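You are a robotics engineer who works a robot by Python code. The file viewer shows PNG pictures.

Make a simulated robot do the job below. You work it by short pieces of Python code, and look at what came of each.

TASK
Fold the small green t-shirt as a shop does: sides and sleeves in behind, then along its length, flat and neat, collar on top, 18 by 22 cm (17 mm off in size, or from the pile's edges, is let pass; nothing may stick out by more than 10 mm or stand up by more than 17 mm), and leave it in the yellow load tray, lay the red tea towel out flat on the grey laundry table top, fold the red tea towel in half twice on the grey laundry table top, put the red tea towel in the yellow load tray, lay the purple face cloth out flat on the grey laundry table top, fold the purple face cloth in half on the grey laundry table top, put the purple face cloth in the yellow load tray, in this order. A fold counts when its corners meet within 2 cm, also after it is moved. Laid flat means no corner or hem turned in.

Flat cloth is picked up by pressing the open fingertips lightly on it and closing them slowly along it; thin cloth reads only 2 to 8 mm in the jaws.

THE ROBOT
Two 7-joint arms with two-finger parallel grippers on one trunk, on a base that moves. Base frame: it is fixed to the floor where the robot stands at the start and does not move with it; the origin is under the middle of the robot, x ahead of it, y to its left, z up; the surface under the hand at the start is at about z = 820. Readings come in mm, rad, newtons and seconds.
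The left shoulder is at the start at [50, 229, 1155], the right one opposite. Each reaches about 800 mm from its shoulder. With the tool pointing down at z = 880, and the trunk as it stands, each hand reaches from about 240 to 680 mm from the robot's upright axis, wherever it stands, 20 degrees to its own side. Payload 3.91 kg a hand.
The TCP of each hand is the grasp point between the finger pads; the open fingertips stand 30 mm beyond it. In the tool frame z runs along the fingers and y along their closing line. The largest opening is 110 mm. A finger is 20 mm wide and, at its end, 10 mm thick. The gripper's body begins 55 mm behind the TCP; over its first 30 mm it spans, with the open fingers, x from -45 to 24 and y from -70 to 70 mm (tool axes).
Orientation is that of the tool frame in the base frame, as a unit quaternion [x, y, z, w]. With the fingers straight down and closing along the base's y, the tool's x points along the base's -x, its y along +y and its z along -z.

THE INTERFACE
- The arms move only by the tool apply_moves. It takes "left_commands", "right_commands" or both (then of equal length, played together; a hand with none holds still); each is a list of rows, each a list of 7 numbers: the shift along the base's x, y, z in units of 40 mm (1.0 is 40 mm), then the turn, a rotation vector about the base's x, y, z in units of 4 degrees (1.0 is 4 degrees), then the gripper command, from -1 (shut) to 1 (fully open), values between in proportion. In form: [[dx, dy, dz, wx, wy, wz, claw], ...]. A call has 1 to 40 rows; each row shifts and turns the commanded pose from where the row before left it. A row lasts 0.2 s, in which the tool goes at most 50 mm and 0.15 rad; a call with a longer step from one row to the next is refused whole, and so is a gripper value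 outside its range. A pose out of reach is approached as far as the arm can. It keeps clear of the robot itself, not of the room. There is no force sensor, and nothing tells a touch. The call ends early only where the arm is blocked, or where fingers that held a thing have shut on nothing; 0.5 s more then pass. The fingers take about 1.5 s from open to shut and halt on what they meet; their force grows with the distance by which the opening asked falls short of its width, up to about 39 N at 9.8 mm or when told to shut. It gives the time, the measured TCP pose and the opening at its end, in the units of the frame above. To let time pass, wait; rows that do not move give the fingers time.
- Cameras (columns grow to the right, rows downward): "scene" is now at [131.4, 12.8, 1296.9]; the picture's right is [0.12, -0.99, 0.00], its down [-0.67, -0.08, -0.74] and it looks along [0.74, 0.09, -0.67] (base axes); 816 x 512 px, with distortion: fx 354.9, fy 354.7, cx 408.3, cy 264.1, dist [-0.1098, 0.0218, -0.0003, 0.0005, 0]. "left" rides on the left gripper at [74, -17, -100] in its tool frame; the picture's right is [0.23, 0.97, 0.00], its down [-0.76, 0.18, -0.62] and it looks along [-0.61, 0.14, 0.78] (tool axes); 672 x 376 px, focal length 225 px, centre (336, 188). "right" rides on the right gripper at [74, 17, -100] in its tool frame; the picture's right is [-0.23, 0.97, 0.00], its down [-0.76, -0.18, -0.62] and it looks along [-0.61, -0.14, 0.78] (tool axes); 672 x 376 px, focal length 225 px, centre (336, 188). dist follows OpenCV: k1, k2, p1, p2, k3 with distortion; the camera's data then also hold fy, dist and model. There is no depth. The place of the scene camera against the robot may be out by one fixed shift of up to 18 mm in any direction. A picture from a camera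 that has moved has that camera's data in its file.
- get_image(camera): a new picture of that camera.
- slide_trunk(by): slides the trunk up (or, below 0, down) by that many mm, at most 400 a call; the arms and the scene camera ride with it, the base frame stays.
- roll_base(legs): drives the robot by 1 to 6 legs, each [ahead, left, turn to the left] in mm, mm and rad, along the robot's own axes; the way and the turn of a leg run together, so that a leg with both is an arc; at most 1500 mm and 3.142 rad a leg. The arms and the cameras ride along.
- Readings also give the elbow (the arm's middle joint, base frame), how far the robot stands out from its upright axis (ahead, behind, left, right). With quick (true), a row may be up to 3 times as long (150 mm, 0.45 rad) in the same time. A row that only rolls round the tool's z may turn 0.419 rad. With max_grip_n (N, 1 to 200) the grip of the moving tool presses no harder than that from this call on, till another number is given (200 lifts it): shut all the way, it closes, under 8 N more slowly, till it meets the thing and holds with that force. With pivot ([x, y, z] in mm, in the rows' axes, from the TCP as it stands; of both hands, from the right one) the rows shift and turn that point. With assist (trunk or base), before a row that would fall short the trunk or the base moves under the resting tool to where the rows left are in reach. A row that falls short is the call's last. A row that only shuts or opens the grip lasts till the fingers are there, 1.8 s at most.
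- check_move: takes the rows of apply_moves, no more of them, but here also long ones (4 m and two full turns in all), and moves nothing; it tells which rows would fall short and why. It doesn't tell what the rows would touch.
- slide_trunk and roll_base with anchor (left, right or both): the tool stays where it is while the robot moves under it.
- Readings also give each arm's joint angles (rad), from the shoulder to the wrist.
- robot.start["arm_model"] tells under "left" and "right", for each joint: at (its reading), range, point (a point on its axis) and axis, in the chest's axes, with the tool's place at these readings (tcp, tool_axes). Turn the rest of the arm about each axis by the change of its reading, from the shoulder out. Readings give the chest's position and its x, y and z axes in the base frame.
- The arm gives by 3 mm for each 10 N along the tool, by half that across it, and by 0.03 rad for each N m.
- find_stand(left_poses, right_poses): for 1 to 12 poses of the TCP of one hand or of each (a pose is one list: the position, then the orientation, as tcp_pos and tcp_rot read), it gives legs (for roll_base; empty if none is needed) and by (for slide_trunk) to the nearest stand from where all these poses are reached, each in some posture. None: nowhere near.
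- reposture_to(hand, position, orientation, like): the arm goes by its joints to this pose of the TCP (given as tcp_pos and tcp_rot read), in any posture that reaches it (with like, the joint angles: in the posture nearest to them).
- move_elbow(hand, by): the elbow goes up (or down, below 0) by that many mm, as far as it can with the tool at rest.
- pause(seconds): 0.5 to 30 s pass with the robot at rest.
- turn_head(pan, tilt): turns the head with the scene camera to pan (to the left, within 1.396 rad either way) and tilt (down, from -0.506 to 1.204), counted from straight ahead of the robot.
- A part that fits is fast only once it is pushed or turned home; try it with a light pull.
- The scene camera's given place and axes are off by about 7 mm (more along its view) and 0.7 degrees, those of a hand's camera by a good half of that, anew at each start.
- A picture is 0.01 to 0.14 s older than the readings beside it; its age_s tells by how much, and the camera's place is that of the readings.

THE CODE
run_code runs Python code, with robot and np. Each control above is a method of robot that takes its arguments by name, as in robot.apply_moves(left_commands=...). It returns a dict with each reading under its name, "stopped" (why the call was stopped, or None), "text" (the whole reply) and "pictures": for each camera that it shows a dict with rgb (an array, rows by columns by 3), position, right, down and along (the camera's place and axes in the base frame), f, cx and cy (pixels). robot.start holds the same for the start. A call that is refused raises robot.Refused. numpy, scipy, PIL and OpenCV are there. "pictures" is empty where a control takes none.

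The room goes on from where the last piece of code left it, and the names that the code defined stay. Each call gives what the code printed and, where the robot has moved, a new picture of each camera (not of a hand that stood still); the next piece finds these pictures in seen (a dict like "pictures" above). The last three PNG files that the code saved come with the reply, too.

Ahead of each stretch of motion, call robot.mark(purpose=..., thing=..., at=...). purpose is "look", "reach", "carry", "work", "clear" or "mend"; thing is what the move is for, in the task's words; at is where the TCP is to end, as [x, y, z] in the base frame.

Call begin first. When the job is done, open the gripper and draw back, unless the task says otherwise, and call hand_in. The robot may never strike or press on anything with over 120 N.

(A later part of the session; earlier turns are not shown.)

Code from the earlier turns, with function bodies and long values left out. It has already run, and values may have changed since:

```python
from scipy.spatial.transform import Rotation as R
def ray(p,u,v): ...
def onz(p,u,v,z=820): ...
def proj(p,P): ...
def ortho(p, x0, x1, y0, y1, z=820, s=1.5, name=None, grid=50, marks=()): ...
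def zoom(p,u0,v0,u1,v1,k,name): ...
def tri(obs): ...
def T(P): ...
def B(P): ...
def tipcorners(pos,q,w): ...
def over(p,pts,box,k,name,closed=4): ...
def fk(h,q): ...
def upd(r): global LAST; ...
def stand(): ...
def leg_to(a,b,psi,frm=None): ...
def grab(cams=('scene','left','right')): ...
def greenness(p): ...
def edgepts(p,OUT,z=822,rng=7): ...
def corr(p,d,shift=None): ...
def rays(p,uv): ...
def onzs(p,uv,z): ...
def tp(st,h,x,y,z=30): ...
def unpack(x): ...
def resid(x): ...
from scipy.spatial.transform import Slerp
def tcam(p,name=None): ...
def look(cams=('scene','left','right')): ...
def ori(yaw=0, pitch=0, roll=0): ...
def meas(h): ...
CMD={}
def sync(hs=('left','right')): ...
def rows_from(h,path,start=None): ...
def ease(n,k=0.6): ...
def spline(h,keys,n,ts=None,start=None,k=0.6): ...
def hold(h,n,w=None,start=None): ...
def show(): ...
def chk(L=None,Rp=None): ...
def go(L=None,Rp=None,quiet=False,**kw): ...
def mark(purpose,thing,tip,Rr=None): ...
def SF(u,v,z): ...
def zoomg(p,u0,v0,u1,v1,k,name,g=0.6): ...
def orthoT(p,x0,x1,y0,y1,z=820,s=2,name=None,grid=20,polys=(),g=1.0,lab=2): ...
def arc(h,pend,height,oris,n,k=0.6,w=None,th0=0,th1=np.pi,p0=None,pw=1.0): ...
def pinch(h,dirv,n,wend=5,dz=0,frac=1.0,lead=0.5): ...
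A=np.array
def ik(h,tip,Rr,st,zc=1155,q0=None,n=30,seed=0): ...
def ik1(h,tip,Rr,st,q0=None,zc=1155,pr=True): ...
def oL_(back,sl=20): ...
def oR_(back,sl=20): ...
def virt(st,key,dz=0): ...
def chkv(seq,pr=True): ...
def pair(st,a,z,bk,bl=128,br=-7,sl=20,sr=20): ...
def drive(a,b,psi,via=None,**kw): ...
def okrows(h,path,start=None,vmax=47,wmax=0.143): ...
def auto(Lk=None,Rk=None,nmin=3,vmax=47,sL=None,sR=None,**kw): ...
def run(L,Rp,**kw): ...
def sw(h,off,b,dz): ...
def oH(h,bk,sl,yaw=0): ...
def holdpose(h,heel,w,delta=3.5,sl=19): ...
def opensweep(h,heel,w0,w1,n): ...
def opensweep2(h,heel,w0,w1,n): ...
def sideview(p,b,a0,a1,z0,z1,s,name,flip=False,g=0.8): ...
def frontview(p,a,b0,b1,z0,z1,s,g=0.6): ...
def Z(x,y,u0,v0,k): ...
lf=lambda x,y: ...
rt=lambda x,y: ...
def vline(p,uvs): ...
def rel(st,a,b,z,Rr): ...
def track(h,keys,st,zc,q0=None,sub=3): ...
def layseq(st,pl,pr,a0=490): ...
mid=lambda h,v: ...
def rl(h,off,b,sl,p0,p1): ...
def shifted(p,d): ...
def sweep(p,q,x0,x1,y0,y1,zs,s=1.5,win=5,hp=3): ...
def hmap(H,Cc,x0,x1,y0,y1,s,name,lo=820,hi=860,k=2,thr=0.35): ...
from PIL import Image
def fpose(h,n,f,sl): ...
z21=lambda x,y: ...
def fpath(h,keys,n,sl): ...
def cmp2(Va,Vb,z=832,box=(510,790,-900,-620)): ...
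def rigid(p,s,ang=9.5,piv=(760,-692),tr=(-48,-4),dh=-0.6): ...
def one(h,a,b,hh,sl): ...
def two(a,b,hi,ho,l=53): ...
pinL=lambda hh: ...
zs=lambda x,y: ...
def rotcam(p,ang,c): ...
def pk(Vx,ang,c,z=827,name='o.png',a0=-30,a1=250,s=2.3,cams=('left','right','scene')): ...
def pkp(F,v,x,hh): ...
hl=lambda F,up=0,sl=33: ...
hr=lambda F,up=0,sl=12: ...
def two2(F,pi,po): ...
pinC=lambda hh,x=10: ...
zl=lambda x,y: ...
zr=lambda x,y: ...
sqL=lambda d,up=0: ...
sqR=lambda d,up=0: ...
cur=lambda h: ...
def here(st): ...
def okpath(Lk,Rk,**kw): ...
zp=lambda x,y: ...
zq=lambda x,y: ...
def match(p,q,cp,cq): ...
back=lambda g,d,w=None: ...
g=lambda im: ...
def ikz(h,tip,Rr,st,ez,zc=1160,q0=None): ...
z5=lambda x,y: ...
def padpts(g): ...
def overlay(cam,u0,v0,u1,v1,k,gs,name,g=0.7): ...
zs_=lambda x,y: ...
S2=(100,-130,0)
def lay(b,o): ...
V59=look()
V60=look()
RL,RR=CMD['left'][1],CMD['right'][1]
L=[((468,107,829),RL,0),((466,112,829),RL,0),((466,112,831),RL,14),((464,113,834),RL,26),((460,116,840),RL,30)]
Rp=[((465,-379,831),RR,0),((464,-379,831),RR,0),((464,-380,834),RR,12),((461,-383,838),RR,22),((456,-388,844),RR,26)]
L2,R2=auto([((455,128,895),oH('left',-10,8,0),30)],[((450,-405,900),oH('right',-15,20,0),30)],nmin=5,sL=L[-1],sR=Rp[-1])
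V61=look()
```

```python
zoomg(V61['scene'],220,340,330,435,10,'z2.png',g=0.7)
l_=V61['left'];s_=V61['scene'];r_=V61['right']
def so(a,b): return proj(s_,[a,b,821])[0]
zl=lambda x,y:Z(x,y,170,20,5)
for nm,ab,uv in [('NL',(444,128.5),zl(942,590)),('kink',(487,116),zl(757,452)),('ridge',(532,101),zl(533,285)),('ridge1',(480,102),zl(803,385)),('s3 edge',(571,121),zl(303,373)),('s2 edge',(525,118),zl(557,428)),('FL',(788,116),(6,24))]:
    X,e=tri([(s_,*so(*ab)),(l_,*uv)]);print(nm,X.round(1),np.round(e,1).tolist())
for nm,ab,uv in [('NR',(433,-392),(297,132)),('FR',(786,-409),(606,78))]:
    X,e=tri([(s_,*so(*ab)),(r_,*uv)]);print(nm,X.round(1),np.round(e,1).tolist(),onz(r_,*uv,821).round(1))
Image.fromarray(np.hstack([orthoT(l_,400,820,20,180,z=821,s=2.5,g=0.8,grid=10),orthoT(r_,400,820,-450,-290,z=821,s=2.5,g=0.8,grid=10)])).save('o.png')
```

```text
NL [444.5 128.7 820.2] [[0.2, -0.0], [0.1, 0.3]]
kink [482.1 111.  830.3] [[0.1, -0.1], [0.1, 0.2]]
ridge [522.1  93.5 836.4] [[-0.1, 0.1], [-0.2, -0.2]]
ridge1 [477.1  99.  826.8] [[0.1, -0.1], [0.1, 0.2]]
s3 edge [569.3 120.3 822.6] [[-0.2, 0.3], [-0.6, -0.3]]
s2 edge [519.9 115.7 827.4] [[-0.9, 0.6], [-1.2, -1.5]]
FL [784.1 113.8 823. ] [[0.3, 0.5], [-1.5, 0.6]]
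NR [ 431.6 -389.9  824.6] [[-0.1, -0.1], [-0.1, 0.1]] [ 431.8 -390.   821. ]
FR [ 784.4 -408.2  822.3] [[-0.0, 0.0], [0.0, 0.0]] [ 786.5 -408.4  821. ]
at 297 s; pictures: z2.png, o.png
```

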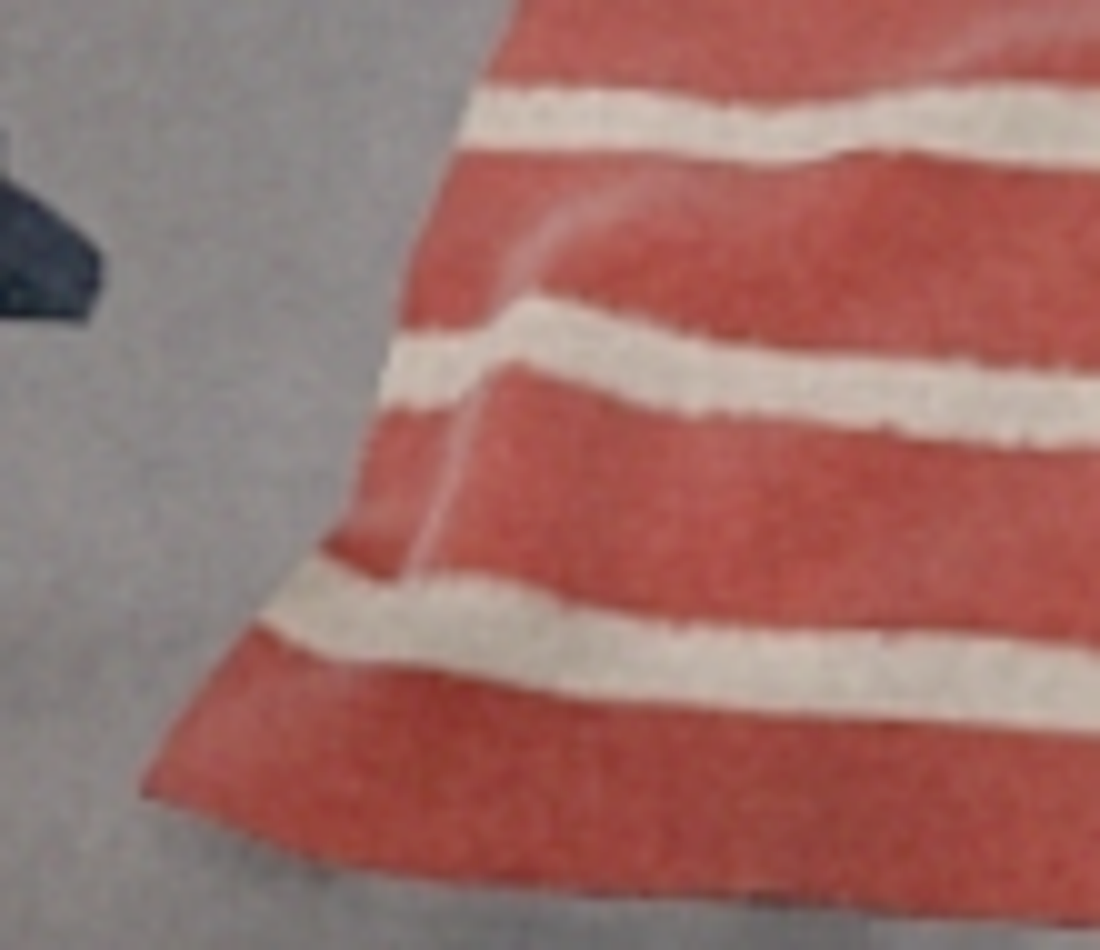

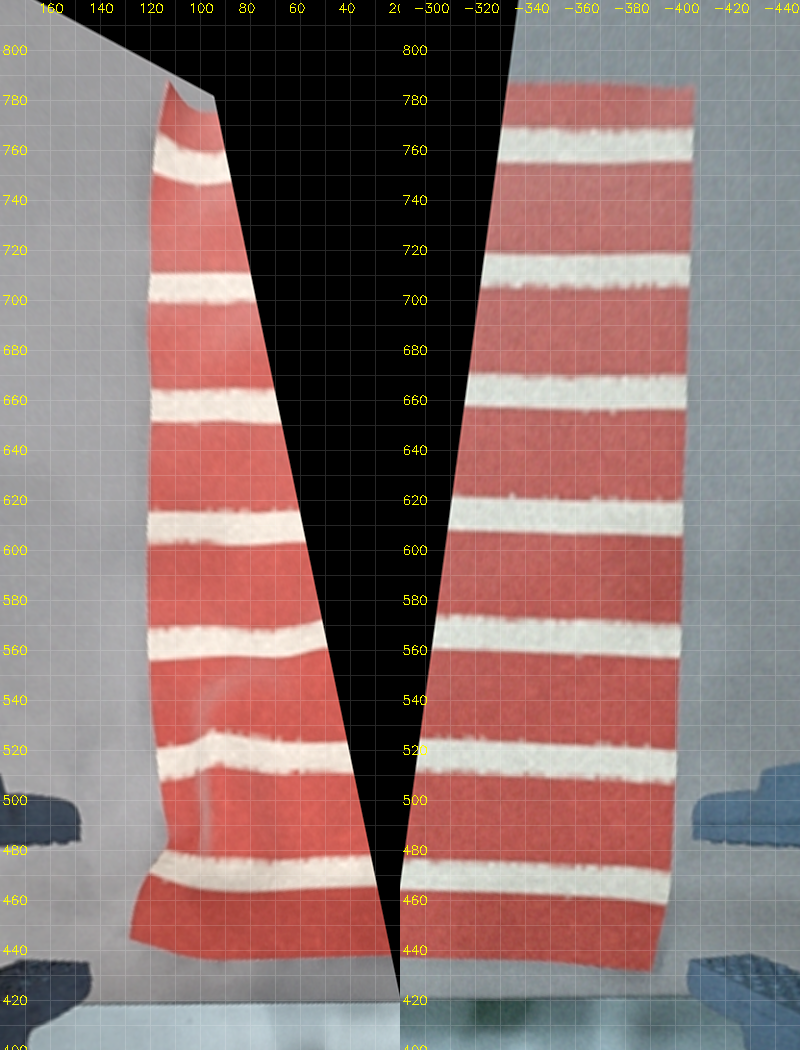

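```python
FRc=A([786,-408.]);FLc=A([780,116.])
def dpinch(h,c,head,s_out=14,w=34,sl=18,z=824.,side=1):
    """pinch pose along the inward direction `head` (deg) from corner c"""
    d=A([np.cos(np.radians(head)),np.sin(np.radians(head)),0]);yaw=head-180
    yaw=(yaw+180)%360-180
    Rr=oH(h,0,sl,yaw);f=Rr.apply([0,0,1]);sd=A([f[0],f[1],0]);sd/=max(np.linalg.norm(sd),1e-9)
    return (A([c[0],c[1],z])+d*(s_out+w/2)+sd*7*(sl>3),Rr,w),d
pR,dR=dpinch('right',FRc,134);pL,dL=dpinch('left',FLc,-134)
print(pR[0].round(),pR[1].apply([0,0,1]).round(2),pL[0].round(),pL[1].apply([0,0,1]).round(2))
up=lambda g,d,w=None:(g[0]+[0,0,d],g[1],g[2] if w is None else w)
Rs=oH('left',0,10,0)
mark('work','red tea towel',(503,128,825),Rs)
Lk=[((495,72,860),Rs,34),((503,64,829),Rs,34),((503,80,825),Rs,34),((503,122,825),Rs,34),((510,134,850),Rs,34)]
L=spline('left',Lk,13,ts=[0.25,0.42,0.54,0.85,1],k=0.3)
L2,R2=auto([((640,125,900),oH('left',0,14,20),34),up(pL,45)],[((620,-400,915),oH('right',-5,19,-20),34),up(pR,45)],nmin=8,sL=L[-1])
print(okrows('left',L),len(L2))
r=chk(L+L2,hold('right',len(L))+R2)
if 'every row' in r['text']:
    go(L,None,quiet=True);mark('reach','red tea towel',pR[0],pR[1]);go(L2,R2)
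V62=look()
orthoT(V62['scene'],400,900,-480,220,z=821,s=1.8,name='o.png',g=0.7)
```

```text
[ 770. -381.  824.] [ 0.2  0.2 -0.9] [764.  89. 824.] [ 0.2 -0.2 -0.9]
True 9
right hand would fall short: row 20, 21, 22 (row 20: joint 1, 2 at its end (1 is at the shoulder); short by 19.0 mm and 0.052 rad; another posture of the arm reaches the last pose; with assist the robot looks for a place from which the rows are in reach)
at 297 s; pictures: scene, o.png
```

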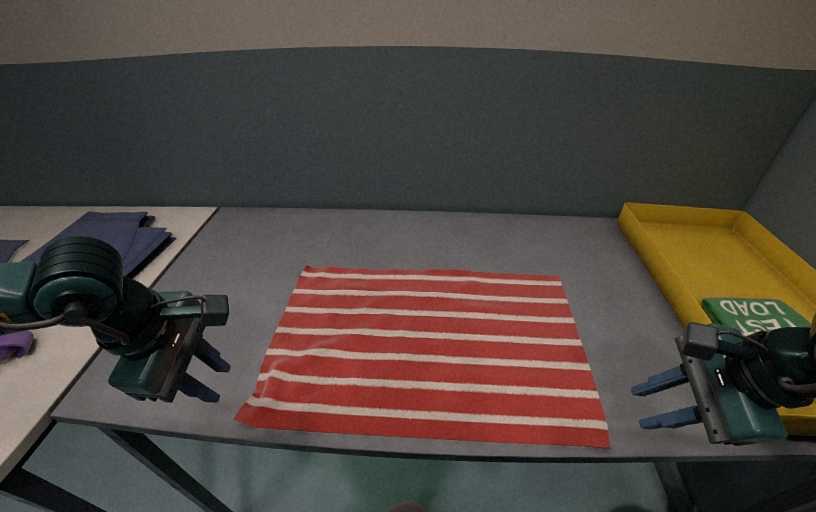

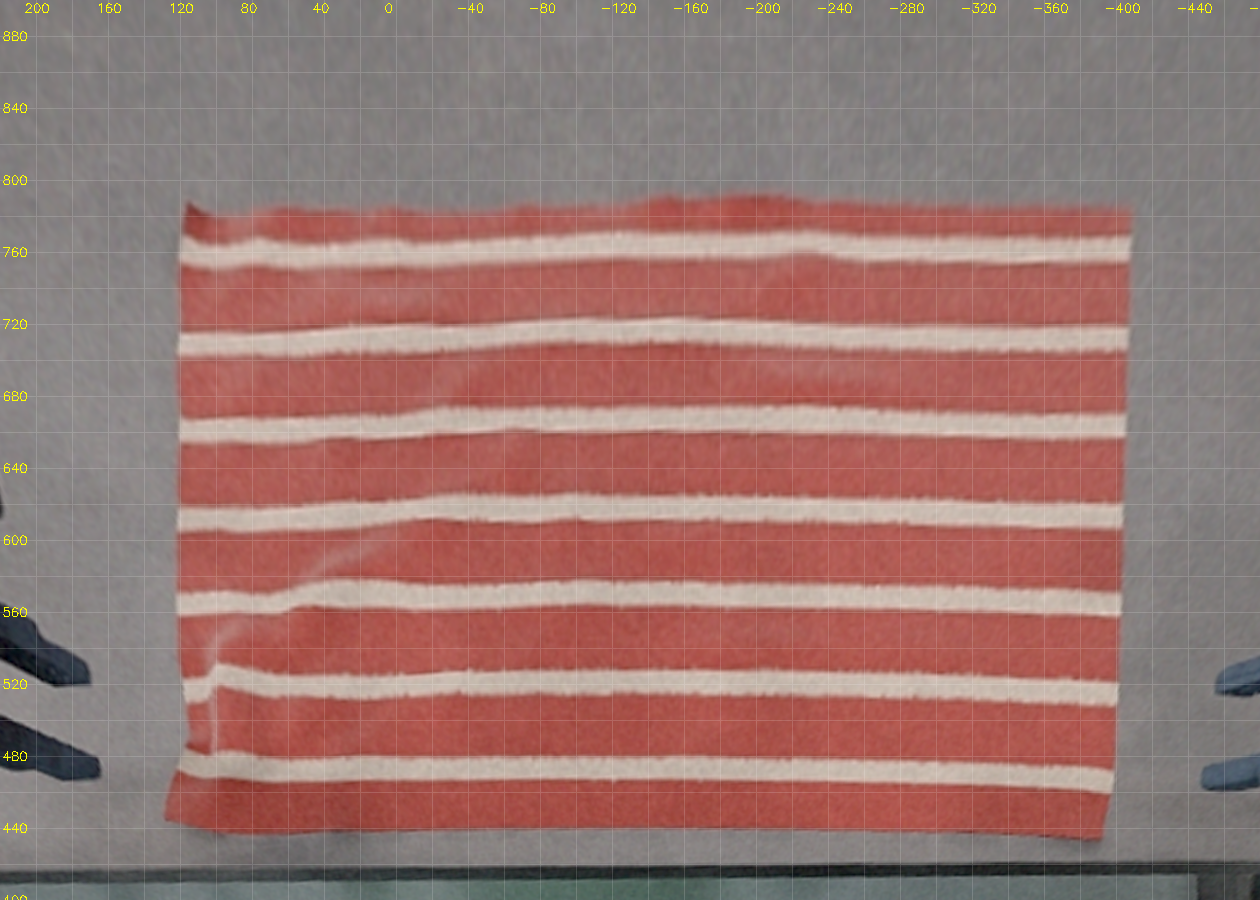

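```python
for mid in [[((540,-400,855),oH('right',-12,19,-8),34),((660,-392,858),oH('right',-5,18,-28),34)],
            [((540,-380,860),oH('right',-15,12,-5),34),((660,-380,860),oH('right',-8,14,-28),34)],
            [((520,-390,865),oH('right',-25,15,-5),34),((660,-385,865),oH('right',-12,16,-28),34)]]:
    print(okpath(None,mid+[up(pR,40),pR]))
```

```text
right hand would fall short: row 8, 9, 10, 11, 12 (row 8: joint 1, 2 at its end (1 is at the shoulder); short by 28.0 mm and 0.07 rad; another posture of the arm reaches 
right hand would fall short: row 8, 9, 10, 11, 12 (row 8: joint 1, 2 at its end (1 is at the shoulder); short by 31.0 mm and 0.087 rad; another posture of the arm reaches
right hand would fall short: row 8, 9, 10, 11, 12 (row 8: joint 1, 2 at its end (1 is at the shoulder); short by 15.0 mm and 0.035 rad; another posture of the arm reaches
at 297 s; pictures: scene
```

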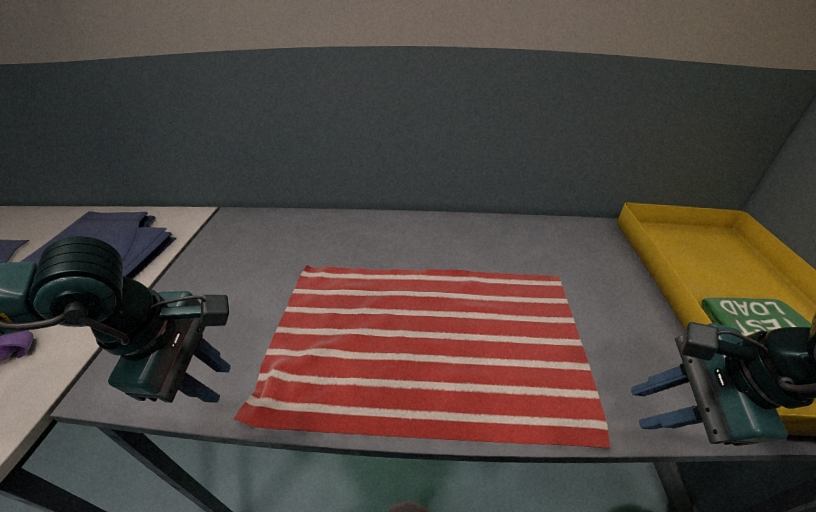

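```python
mark('reach','red tea towel',pR[0],pR[1])
r=upd(robot.move_elbow(hand='right',by=-85));print(r['stopped']);w0={h:CMD[h][2] for h in CMD};sync(('right',));show()
L=spline('left',Lk,13,ts=[0.25,0.42,0.54,0.85,1],k=0.3)
L2,R2=auto([((640,125,900),oH('left',0,14,20),34),up(pL,45)],[((620,-400,895),oH('right',-5,19,-20),34),up(pR,45)],nmin=8,sL=L[-1])
r=chk(L+L2+[pL],hold('right',len(L))+R2+[pR])
if 'every row' in r['text']:
    mark('work','red tea towel',(503,128,825),Rs);go(L,None,quiet=True);mark('reach','red tea towel',pR[0],pR[1]);go(L2,R2)
V62=look()
orthoT(V62['scene'],400,900,-480,220,z=821,s=1.8,name='o.png',g=0.7)
```

```text
None
left tip [454.9 128.8 895.1] err [-0.1  0.8  0.1] rot err 0.1 w 29.6 elbow [ 234.  395. 1143.] q [1.42, 1.37, -1.6, 2.34, -1.78, 1.25, -0.59]
right tip [ 449.  -404.9  900.2] err [0. 0. 0.] rot err 0.0 w 29.0 elbow [ 157. -660. 1066.] q [-0.18, 1.28, 0.09, 2.34, -1.74, 1.28, -0.92]
t 299.1 stand [102.279, -130.617, -0.003] chest z 1155.3
every row is in reach
left tip [763.8  89.1 869.2] err [0.3 0.2 0.2] rot err 0.2 w 32.5 elbow [ 431.  228. 1113.] q [1.42, 0.51, -1.54, 0.88, -1.52, 1.17, -0.42]
right tip [ 770.  -379.6  868.9] err [ 0.5  1.2 -0.1] rot err 0.2 w 34.9 elbow [ 425. -463. 1046.] q [1.14, 0.37, -0.69, 0.79, -2.18, 1.47, -0.6]
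t 304.5 stand [102.279, -130.617, -0.003] chest z 1154.5
at 305 s; pictures: scene, right, left, o.png
```

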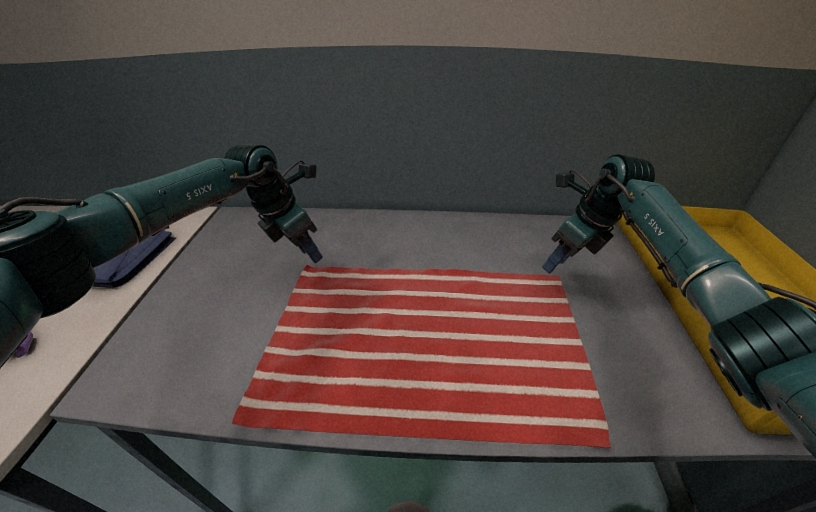

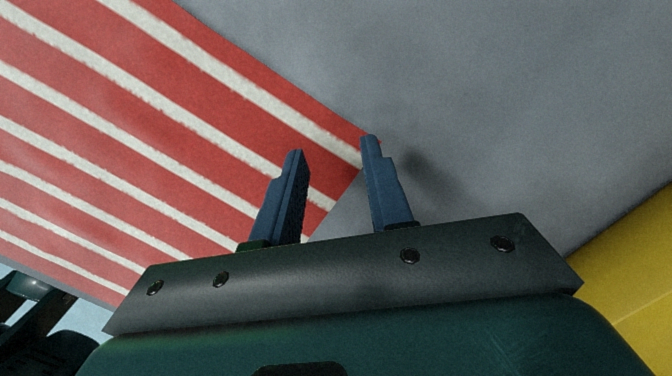

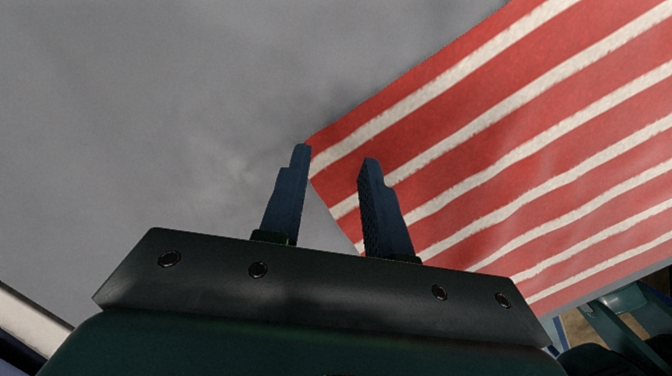

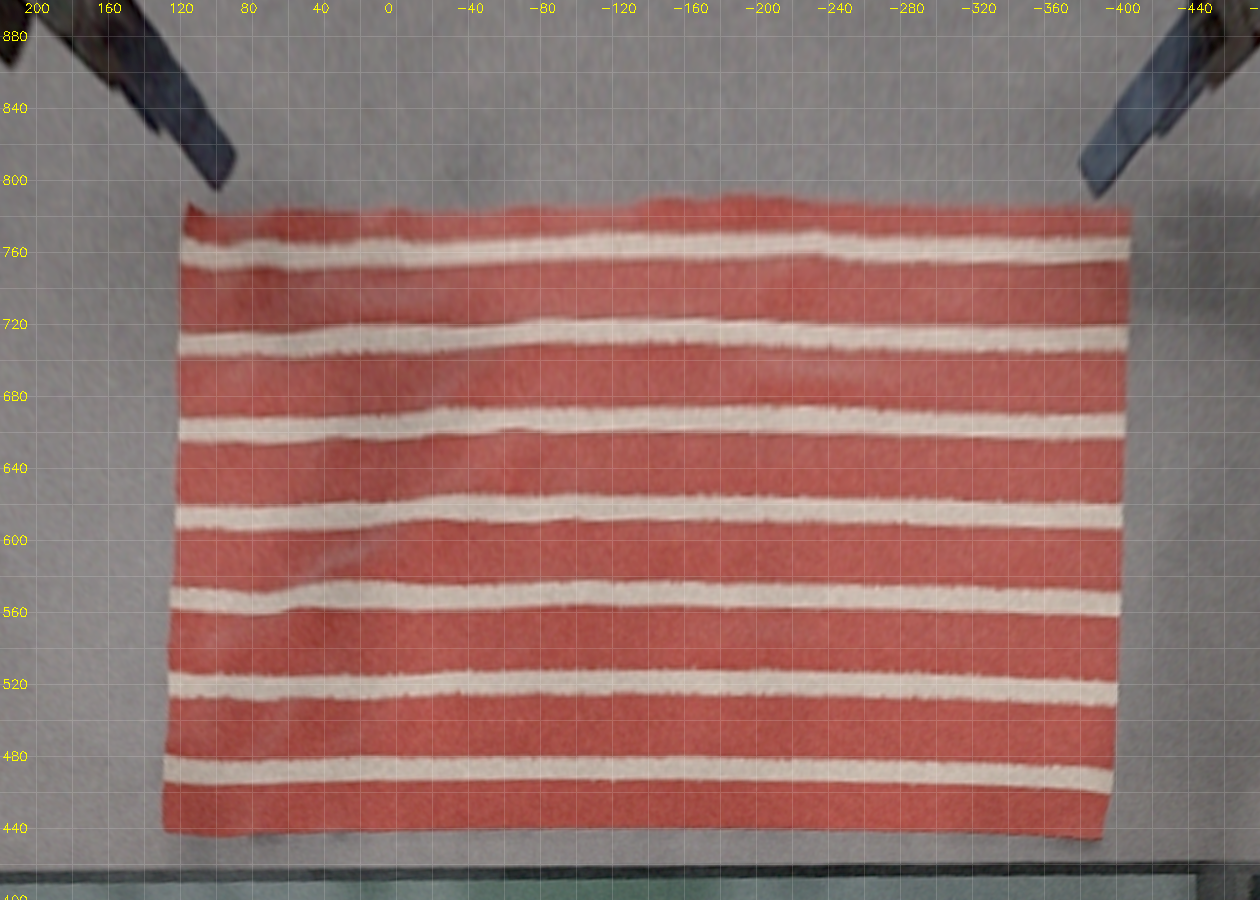

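```python
def padfoot(g):
    p_,r_,w=g;out=[]
    for s in(-1,1): out.append([(p_+r_.apply([x,s*(w/2+y),0]))[:2] for x,y in[(-10,0),(10,0),(10,10),(-10,10)]])
    return out
Image.fromarray(np.hstack([orthoT(V62['left'],700,820,30,150,z=821,s=6,g=0.8,grid=10,polys=padfoot(pL)),orthoT(V62['right'],700,820,-440,-320,z=821,s=6,g=0.8,grid=10,polys=padfoot(pR))])).save('o.png')
```

```text
at 305 s; pictures: o.png
```

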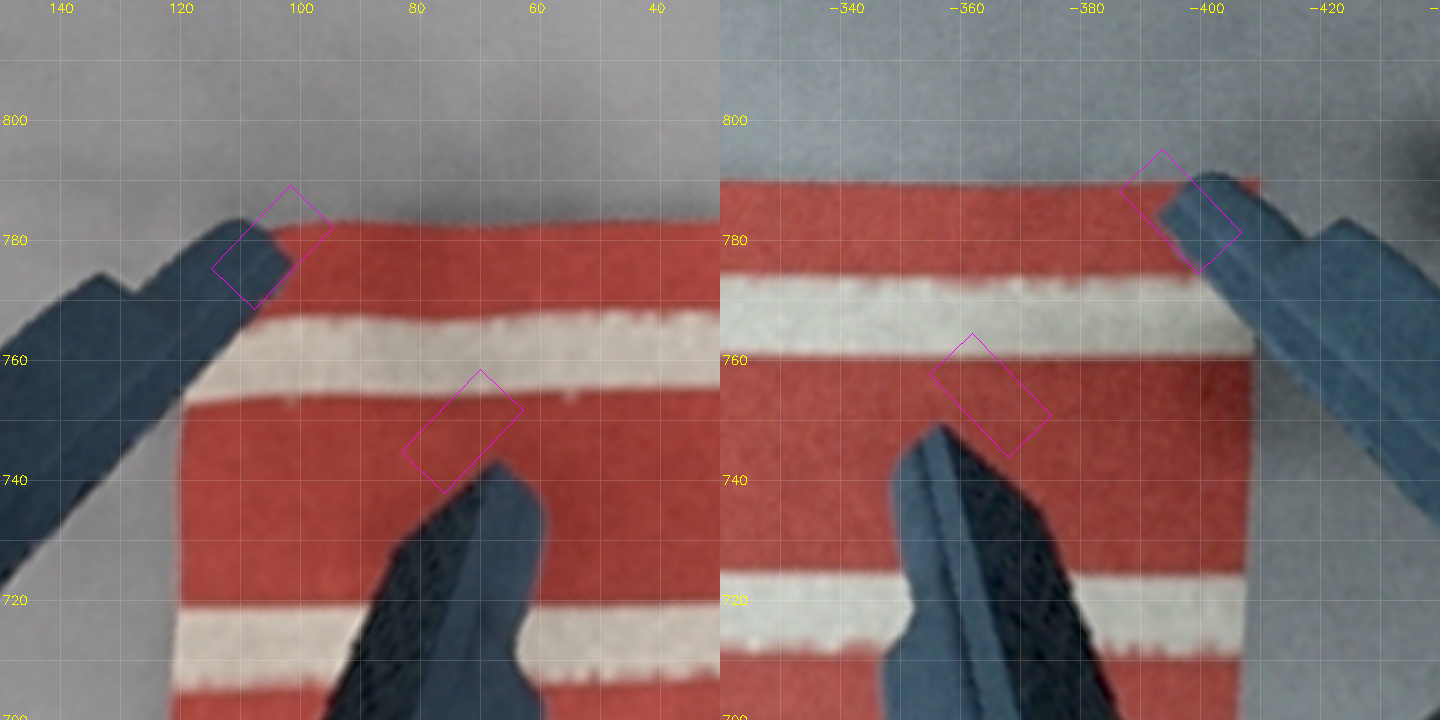

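```python
upd(robot.pause(seconds=1.0))
FRc=A([790,-410.5]);FLc=A([781,118.])
pR,dR=dpinch('right',FRc,134,z=822.5);pL,dL=dpinch('left',FLc,-134,z=822)
L,Rp=auto([up(pL,9),pL],[up(pR,9),pR],nmin=4,ts=[0.6,1])
run(L,Rp)
V63=look()
Image.fromarray(np.hstack([orthoT(V63['left'],700,820,30,150,z=821,s=6,g=0.8,grid=10,polys=padfoot(pL)),orthoT(V63['right'],700,820,-440,-320,z=821,s=6,g=0.8,grid=10,polys=padfoot(pR))])).save('o.png')
```

```text
every row is in reach
left tip [764.5  92.  822.9] err [-0.   1.1  0.9] rot err 0.3 w 32.5 elbow [ 431.  217. 1090.] q [1.34, 0.46, -1.54, 0.79, -1.52, 1.09, -0.48]
right tip [ 774.7 -382.4  827.3] err [1.2 1.  4.8] rot err 0.4 w 31.9 elbow [ 426. -452. 1039.] q [1.12, 0.33, -0.71, 0.66, -2.18, 1.36, -0.67]
t 307.9 stand [102.279, -130.617, -0.003] chest z 1154.5
at 308 s; pictures: scene, right, left, o.png
```

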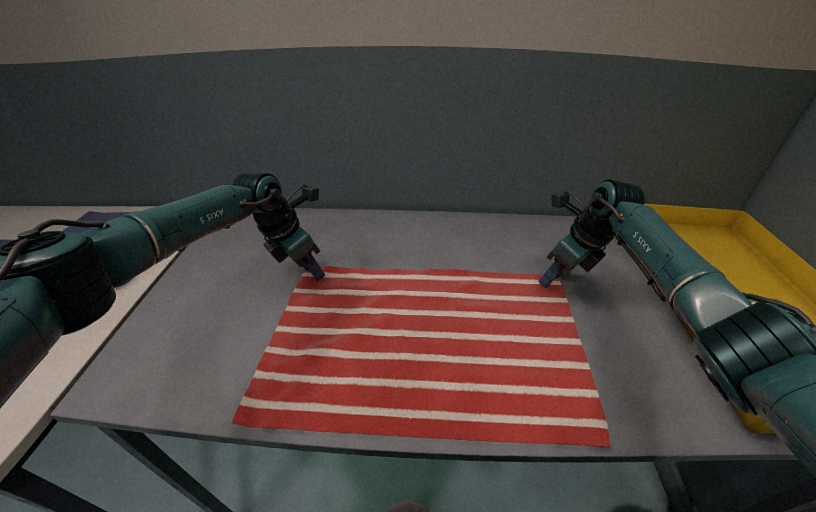

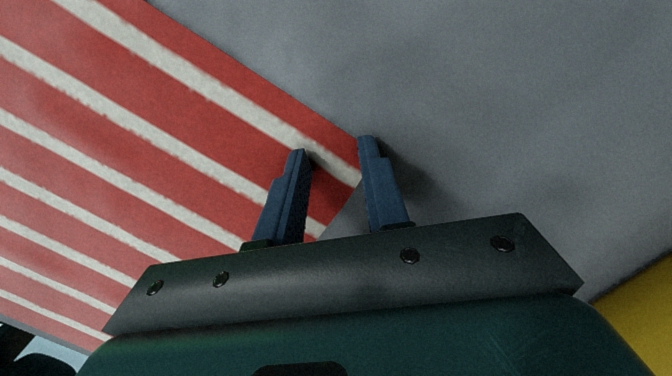

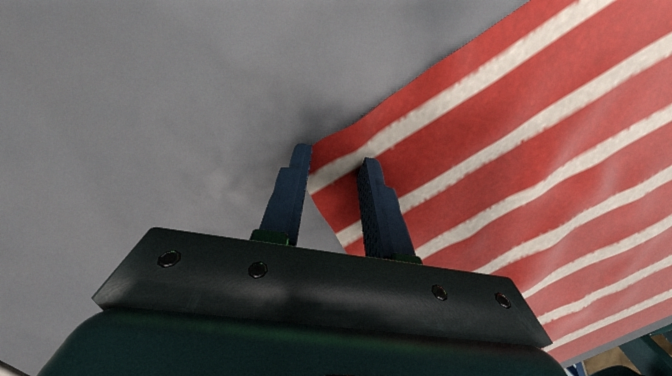

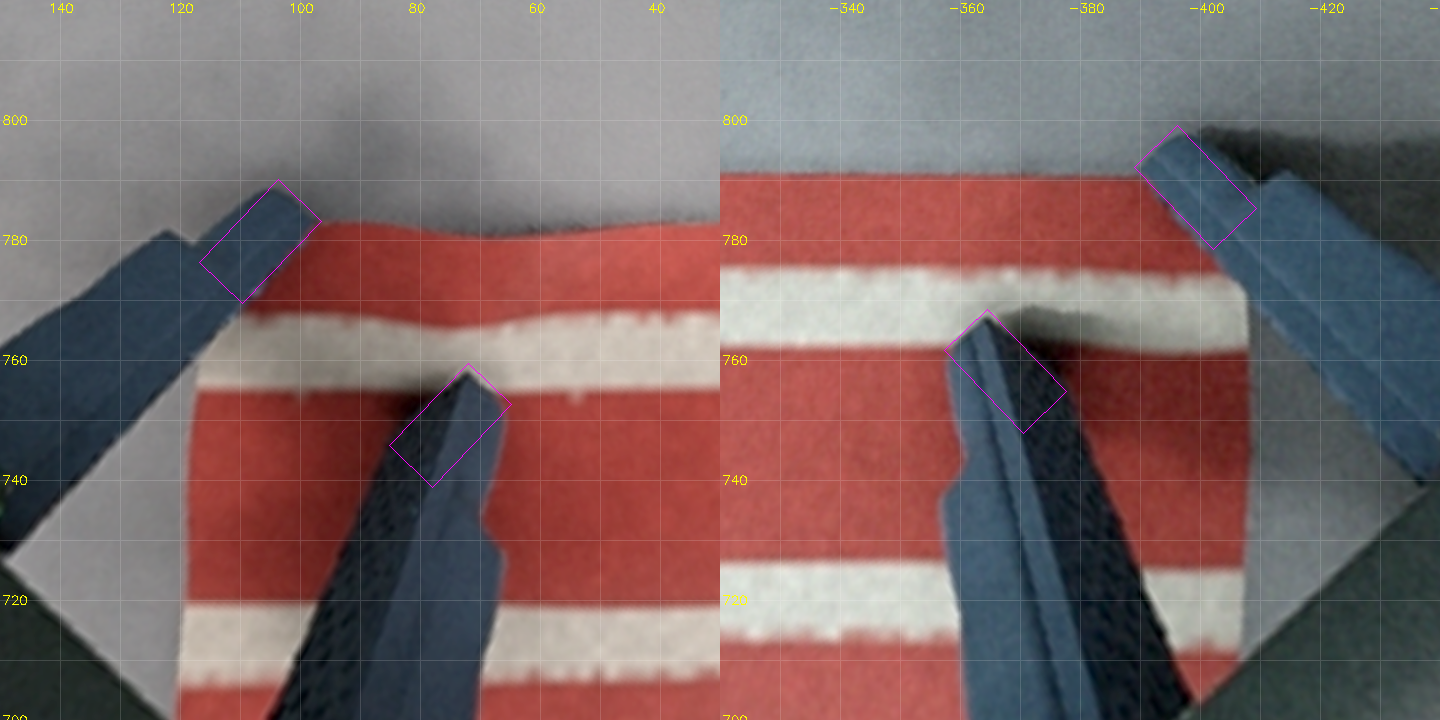

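```python
CMD['left'][2]=32.5;CMD['right'][2]=32
L=pinch('left',dL,8,wend=4,dz=-1.3);Rp=pinch('right',dR,8,wend=4,dz=2.3)
print([round(x[2]) for x in L])
run(L,Rp)
V64=look()
Image.fromarray(np.hstack([np.array(Image.fromarray(V64[k]['rgb'][80:220,250:420]).resize((850,700),Image.BICUBIC)) for k in('left','right')])).save('z.png')
```

```text
[29, 25, 21, 17, 13, 0, 0, 0]
every row is in reach
left tip [755.5  81.3 822.8] err [0.9 0.7 2.1] rot err 0.2 w 2.1 elbow [ 428.  224. 1091.] q [1.35, 0.49, -1.55, 0.88, -1.55, 1.09, -0.41]
right tip [ 764.4 -373.2  827.6] err [0.6 0.1 2.8] rot err 0.2 w 1.9 elbow [ 418. -458. 1025.] q [1.07, 0.35, -0.67, 0.78, -2.22, 1.4, -0.61]
t 309.6 stand [102.279, -130.617, -0.003] chest z 1154.3
at 310 s; pictures: scene, right, left, z.png
```

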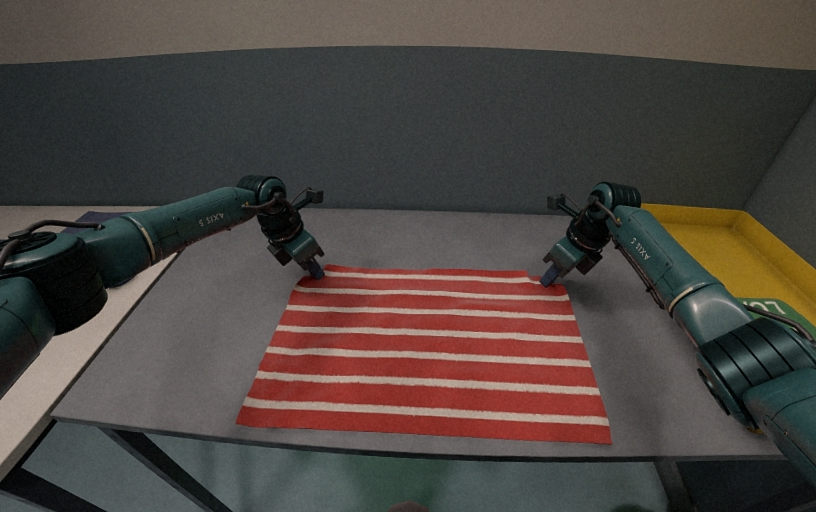

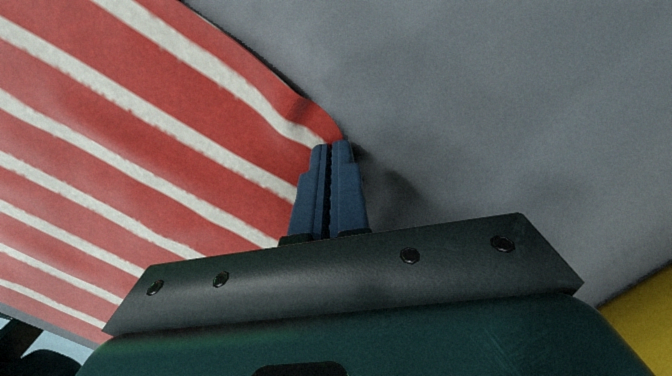

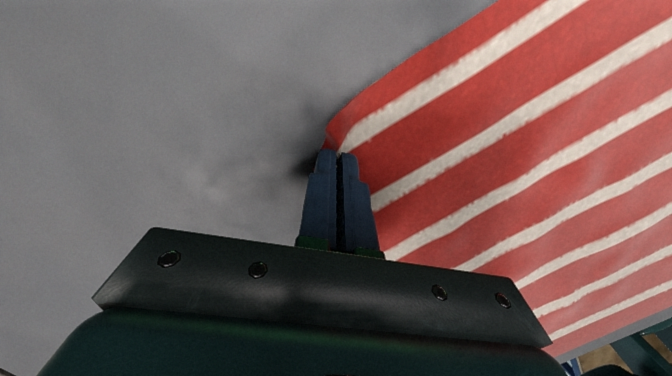

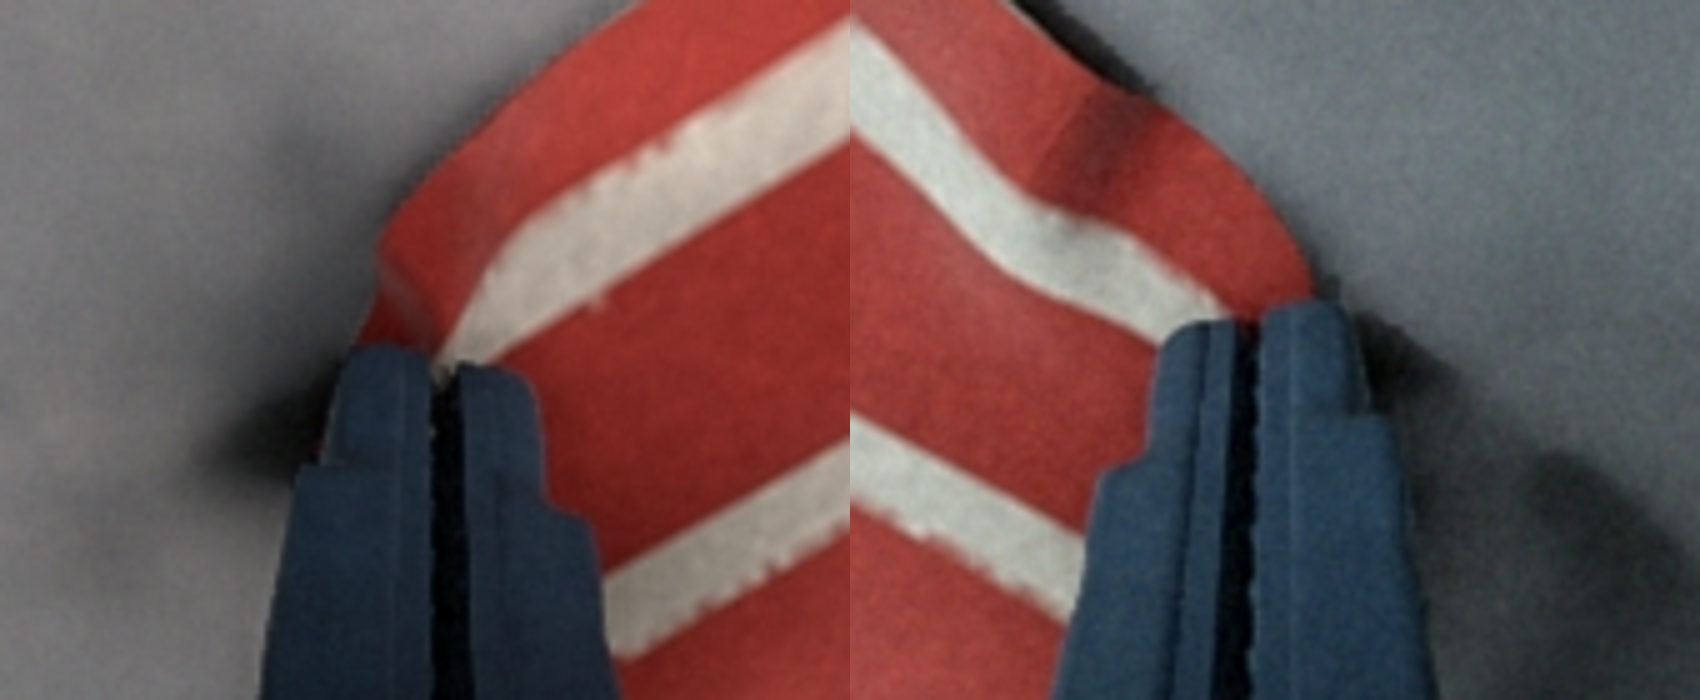

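```python
mark('work','red tea towel',(470,-370,835))
L,Rp=auto([(CMD['left'][0]+[-3,0,28],CMD['left'][1],0)],[(CMD['right'][0]+[-3,0,28],CMD['right'][1],0)],nmin=3)
run(L,Rp)
V65=look()
Image.fromarray(np.hstack([np.array(Image.fromarray(V65[k]['rgb'][60:220,230:440]).resize((840,640),Image.BICUBIC)) for k in('left','right')])).save('z.png')
```

```text
every row is in reach
left tip [751.9  81.4 848.4] err [ 0.3  0.8 -0.3] rot err 0.2 w 2.1 elbow [ 425.  235. 1104.] q [1.39, 0.53, -1.55, 0.96, -1.55, 1.13, -0.36]
right tip [ 760.4 -373.3  852.8] err [-0.4  0.   0. ] rot err 0.5 w 1.9 elbow [ 417. -466. 1030.] q [1.08, 0.38, -0.67, 0.86, -2.21, 1.47, -0.57]
t 310.7 stand [102.279, -130.617, -0.003] chest z 1154.2
at 311 s; pictures: scene, right, left, z.png
```

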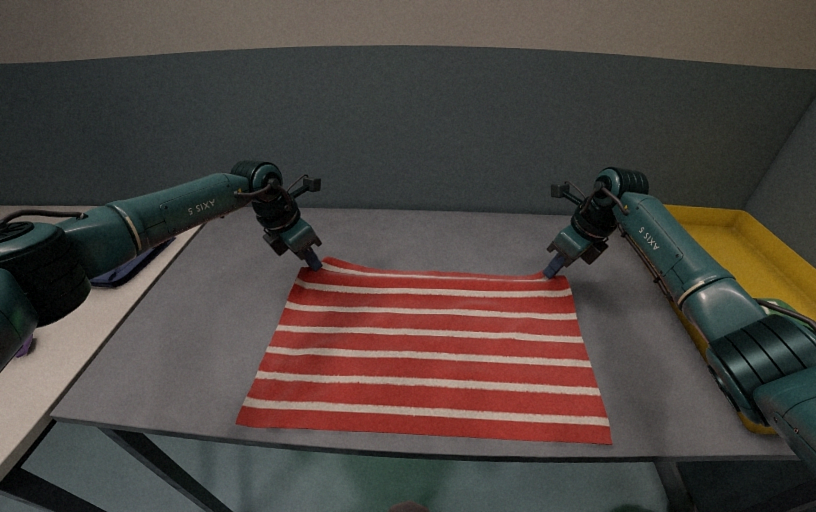

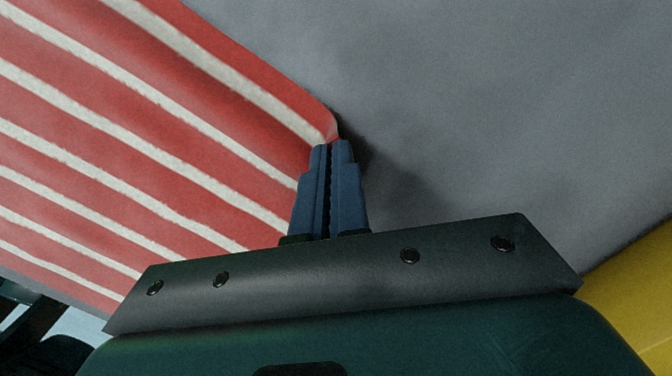

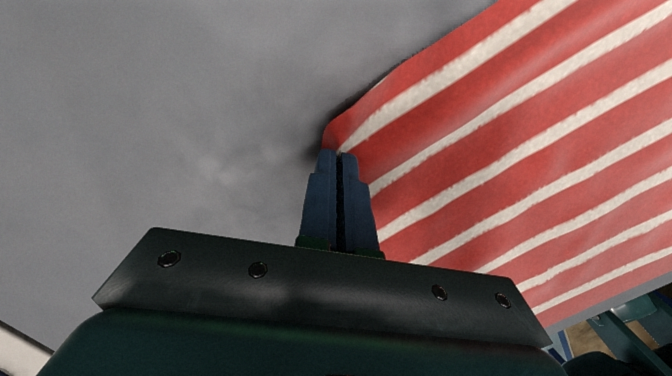

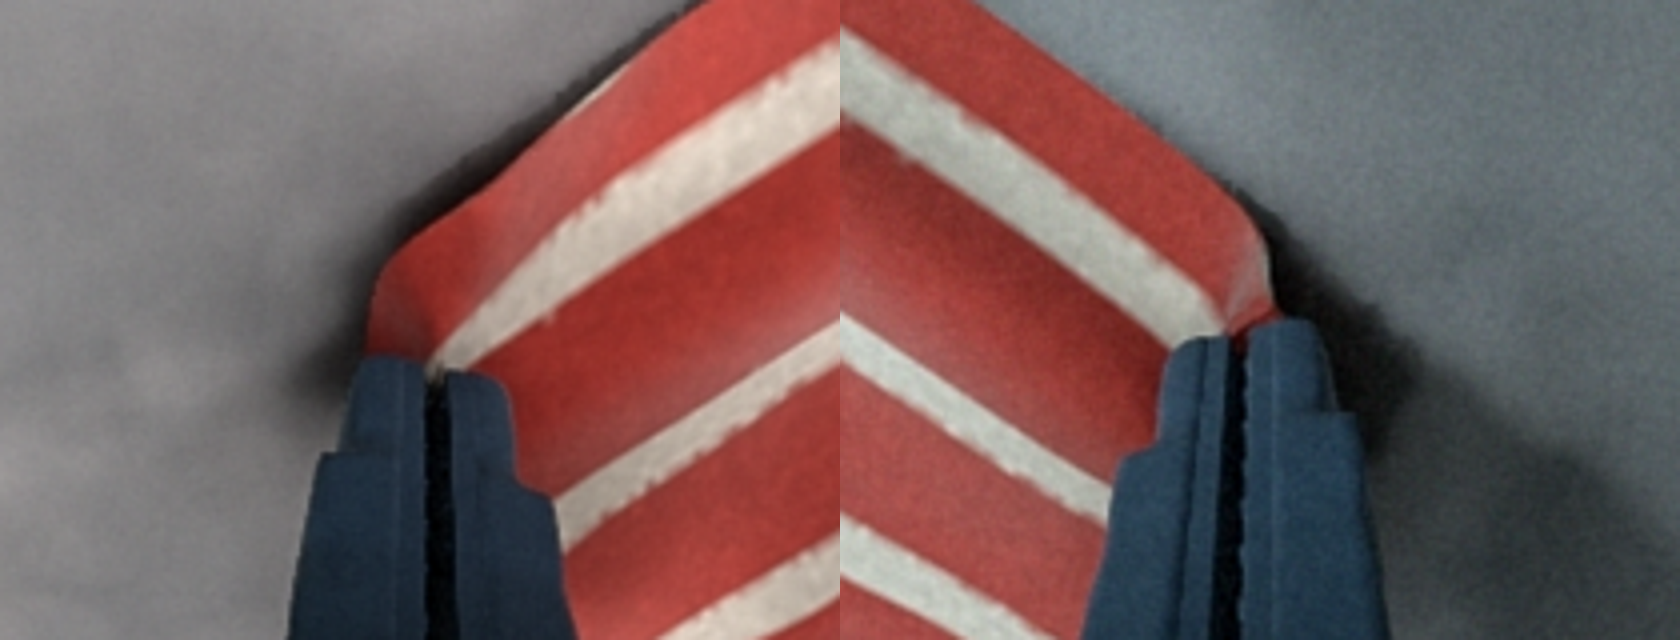

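```python
s_=V65['scene'];print(onz(s_,236,424,821),onz(s_,612,444,821))
HP=A([-7,0,0.])
def viaheld(path): return [(A(p_,float)-r_.apply(HP),r_,w_) for p_,r_,w_ in path]
def heldnow(h): return CMD[h][0]+CMD[h][1].apply(HP)
def foldarc(h,pend,zap,oris,n,k=0.5):
    p0=heldnow(h);pend=A(pend,float);sl=Slerp(np.linspace(0,1,len(oris)+1),R.concatenate([CMD[h][1]]+oris));out=[]
    for s in ease(n,k):
        th=np.pi*(0.06+0.88*s);c0=np.cos(np.pi*0.06);f=(c0-np.cos(th))/(2*c0)
        p_=p0+(pend-p0)*f;zb=p_[2];p_[2]=zb+(zap-(p0[2]+pend[2])/2)*(np.sin(th)-np.sin(np.pi*0.06))/(1-np.sin(np.pi*0.06))
        out.append((p_,sl(min(s,1)),0))
    return viaheld(out)
oLe=oH('left',-30,15,-35);oRe=oH('right',-30,15,35)
L=foldarc('left',(484,99,848),945,[oH('left',-15,26,4),oLe],16);Rp=foldarc('right',(479,-363,852),949,[oH('right',-15,26,-4),oRe],16)
print(okrows('left',L),okrows('right',Rp));print(heldnow('left'),heldnow('right'))
for h,P_ in(('left',L),('right',Rp)): print([ikz(h,p_,r_,S2,1060)[0].round(1).tolist() for p_,r_,w_ in P_[7::4]])
chk(L,Rp);
```

```text
[437.2 121.3 821. ] [ 438.2 -395.6  821. ]
True True
[746.8  85.2 846.5] [ 756.  -377.9  850.6]
[[1.0, 0.9, -0.8, 1.8, -1.7, 1.4, -0.9], [0.5, 1.2, -0.6, 2.1, -1.7, 1.2, -1.2], [0.2, 1.3, -0.6, 2.2, -1.8, 1.0, -1.6]]
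[[0.9, 1.0, -0.8, 1.8, -1.7, 1.4, -0.9], [0.5, 1.2, -0.5, 2.1, -1.7, 1.2, -1.3], [0.2, 1.3, -0.5, 2.2, -1.7, 1.0, -1.6]]
every row is in reach
at 311 s; pictures: scene
```

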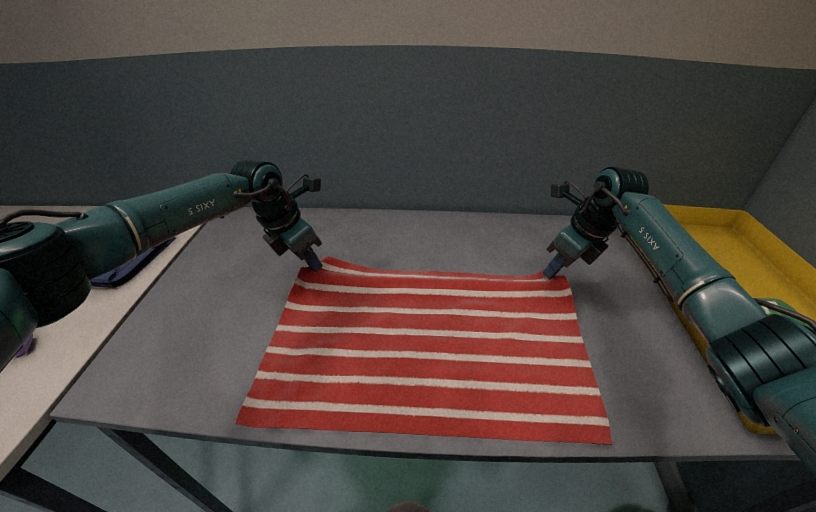

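```python
s_=V65['scene']
Image.fromarray(np.hstack([orthoT(s_,410,530,50,170,z=821,s=5,g=0.8,grid=10),orthoT(s_,410,530,-440,-320,z=821,s=5,g=0.8,grid=10)])).save('o.png')
```

```text
at 311 s; pictures: o.png
```

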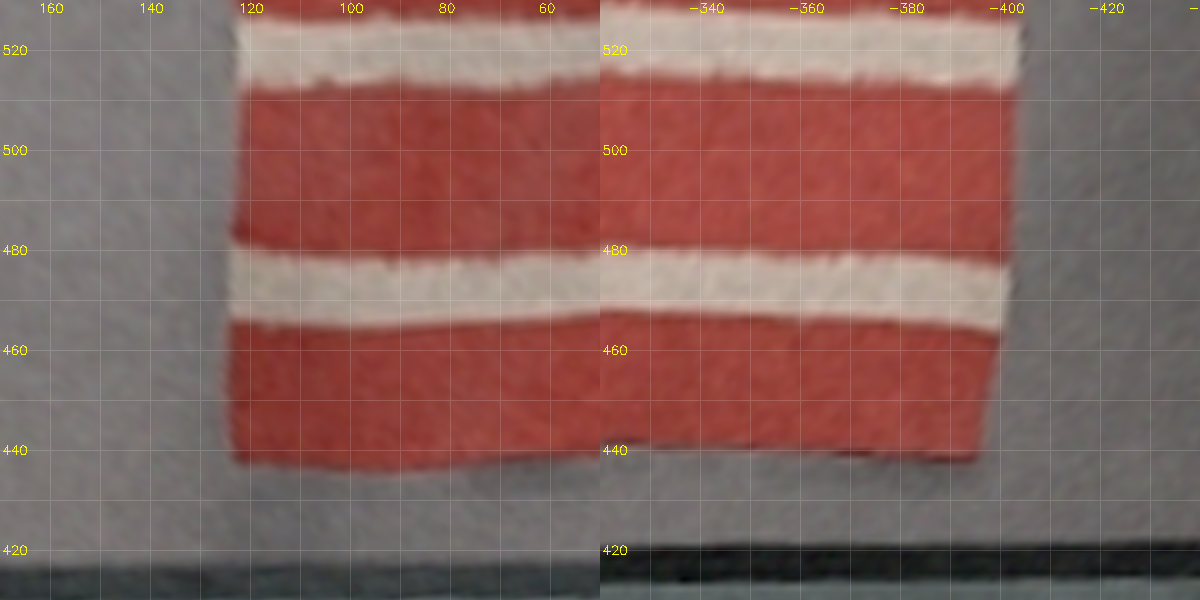

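```python
L=foldarc('left',(484,96,846),945,[oH('left',-15,26,4),oLe],16);Rp=foldarc('right',(483,-368,850),949,[oH('right',-15,26,-4),oRe],16)
run(L,Rp)
V66=look()
orthoT(V66['scene'],400,700,-480,220,z=823,s=2,name='o.png',g=0.7)
Image.fromarray(np.hstack([np.array(Image.fromarray(V66[k]['rgb'][20:230,200:470]).resize((810,630),Image.BICUBIC)) for k in('left','right')])).save('z.png')
```

```text
every row is in reach
left tip [479.   91.9 848. ] err [-0.3  0.9  0.4] rot err 0.3 w 2.1 elbow [ 219.  397. 1125.] q [1.14, 1.4, -1.57, 2.18, -1.65, 0.73, -1.55]
right tip [ 478.4 -362.6  851.8] err [0.  0.3 0.3] rot err 0.5 w 1.7 elbow [ 177. -638. 1014.] q [0.04, 1.11, -0.25, 2.18, -1.8, 1.16, -1.64]
t 315.3 stand [102.279, -130.617, -0.003] chest z 1155.4
at 315 s; pictures: scene, right, left, o.png, z.png
```

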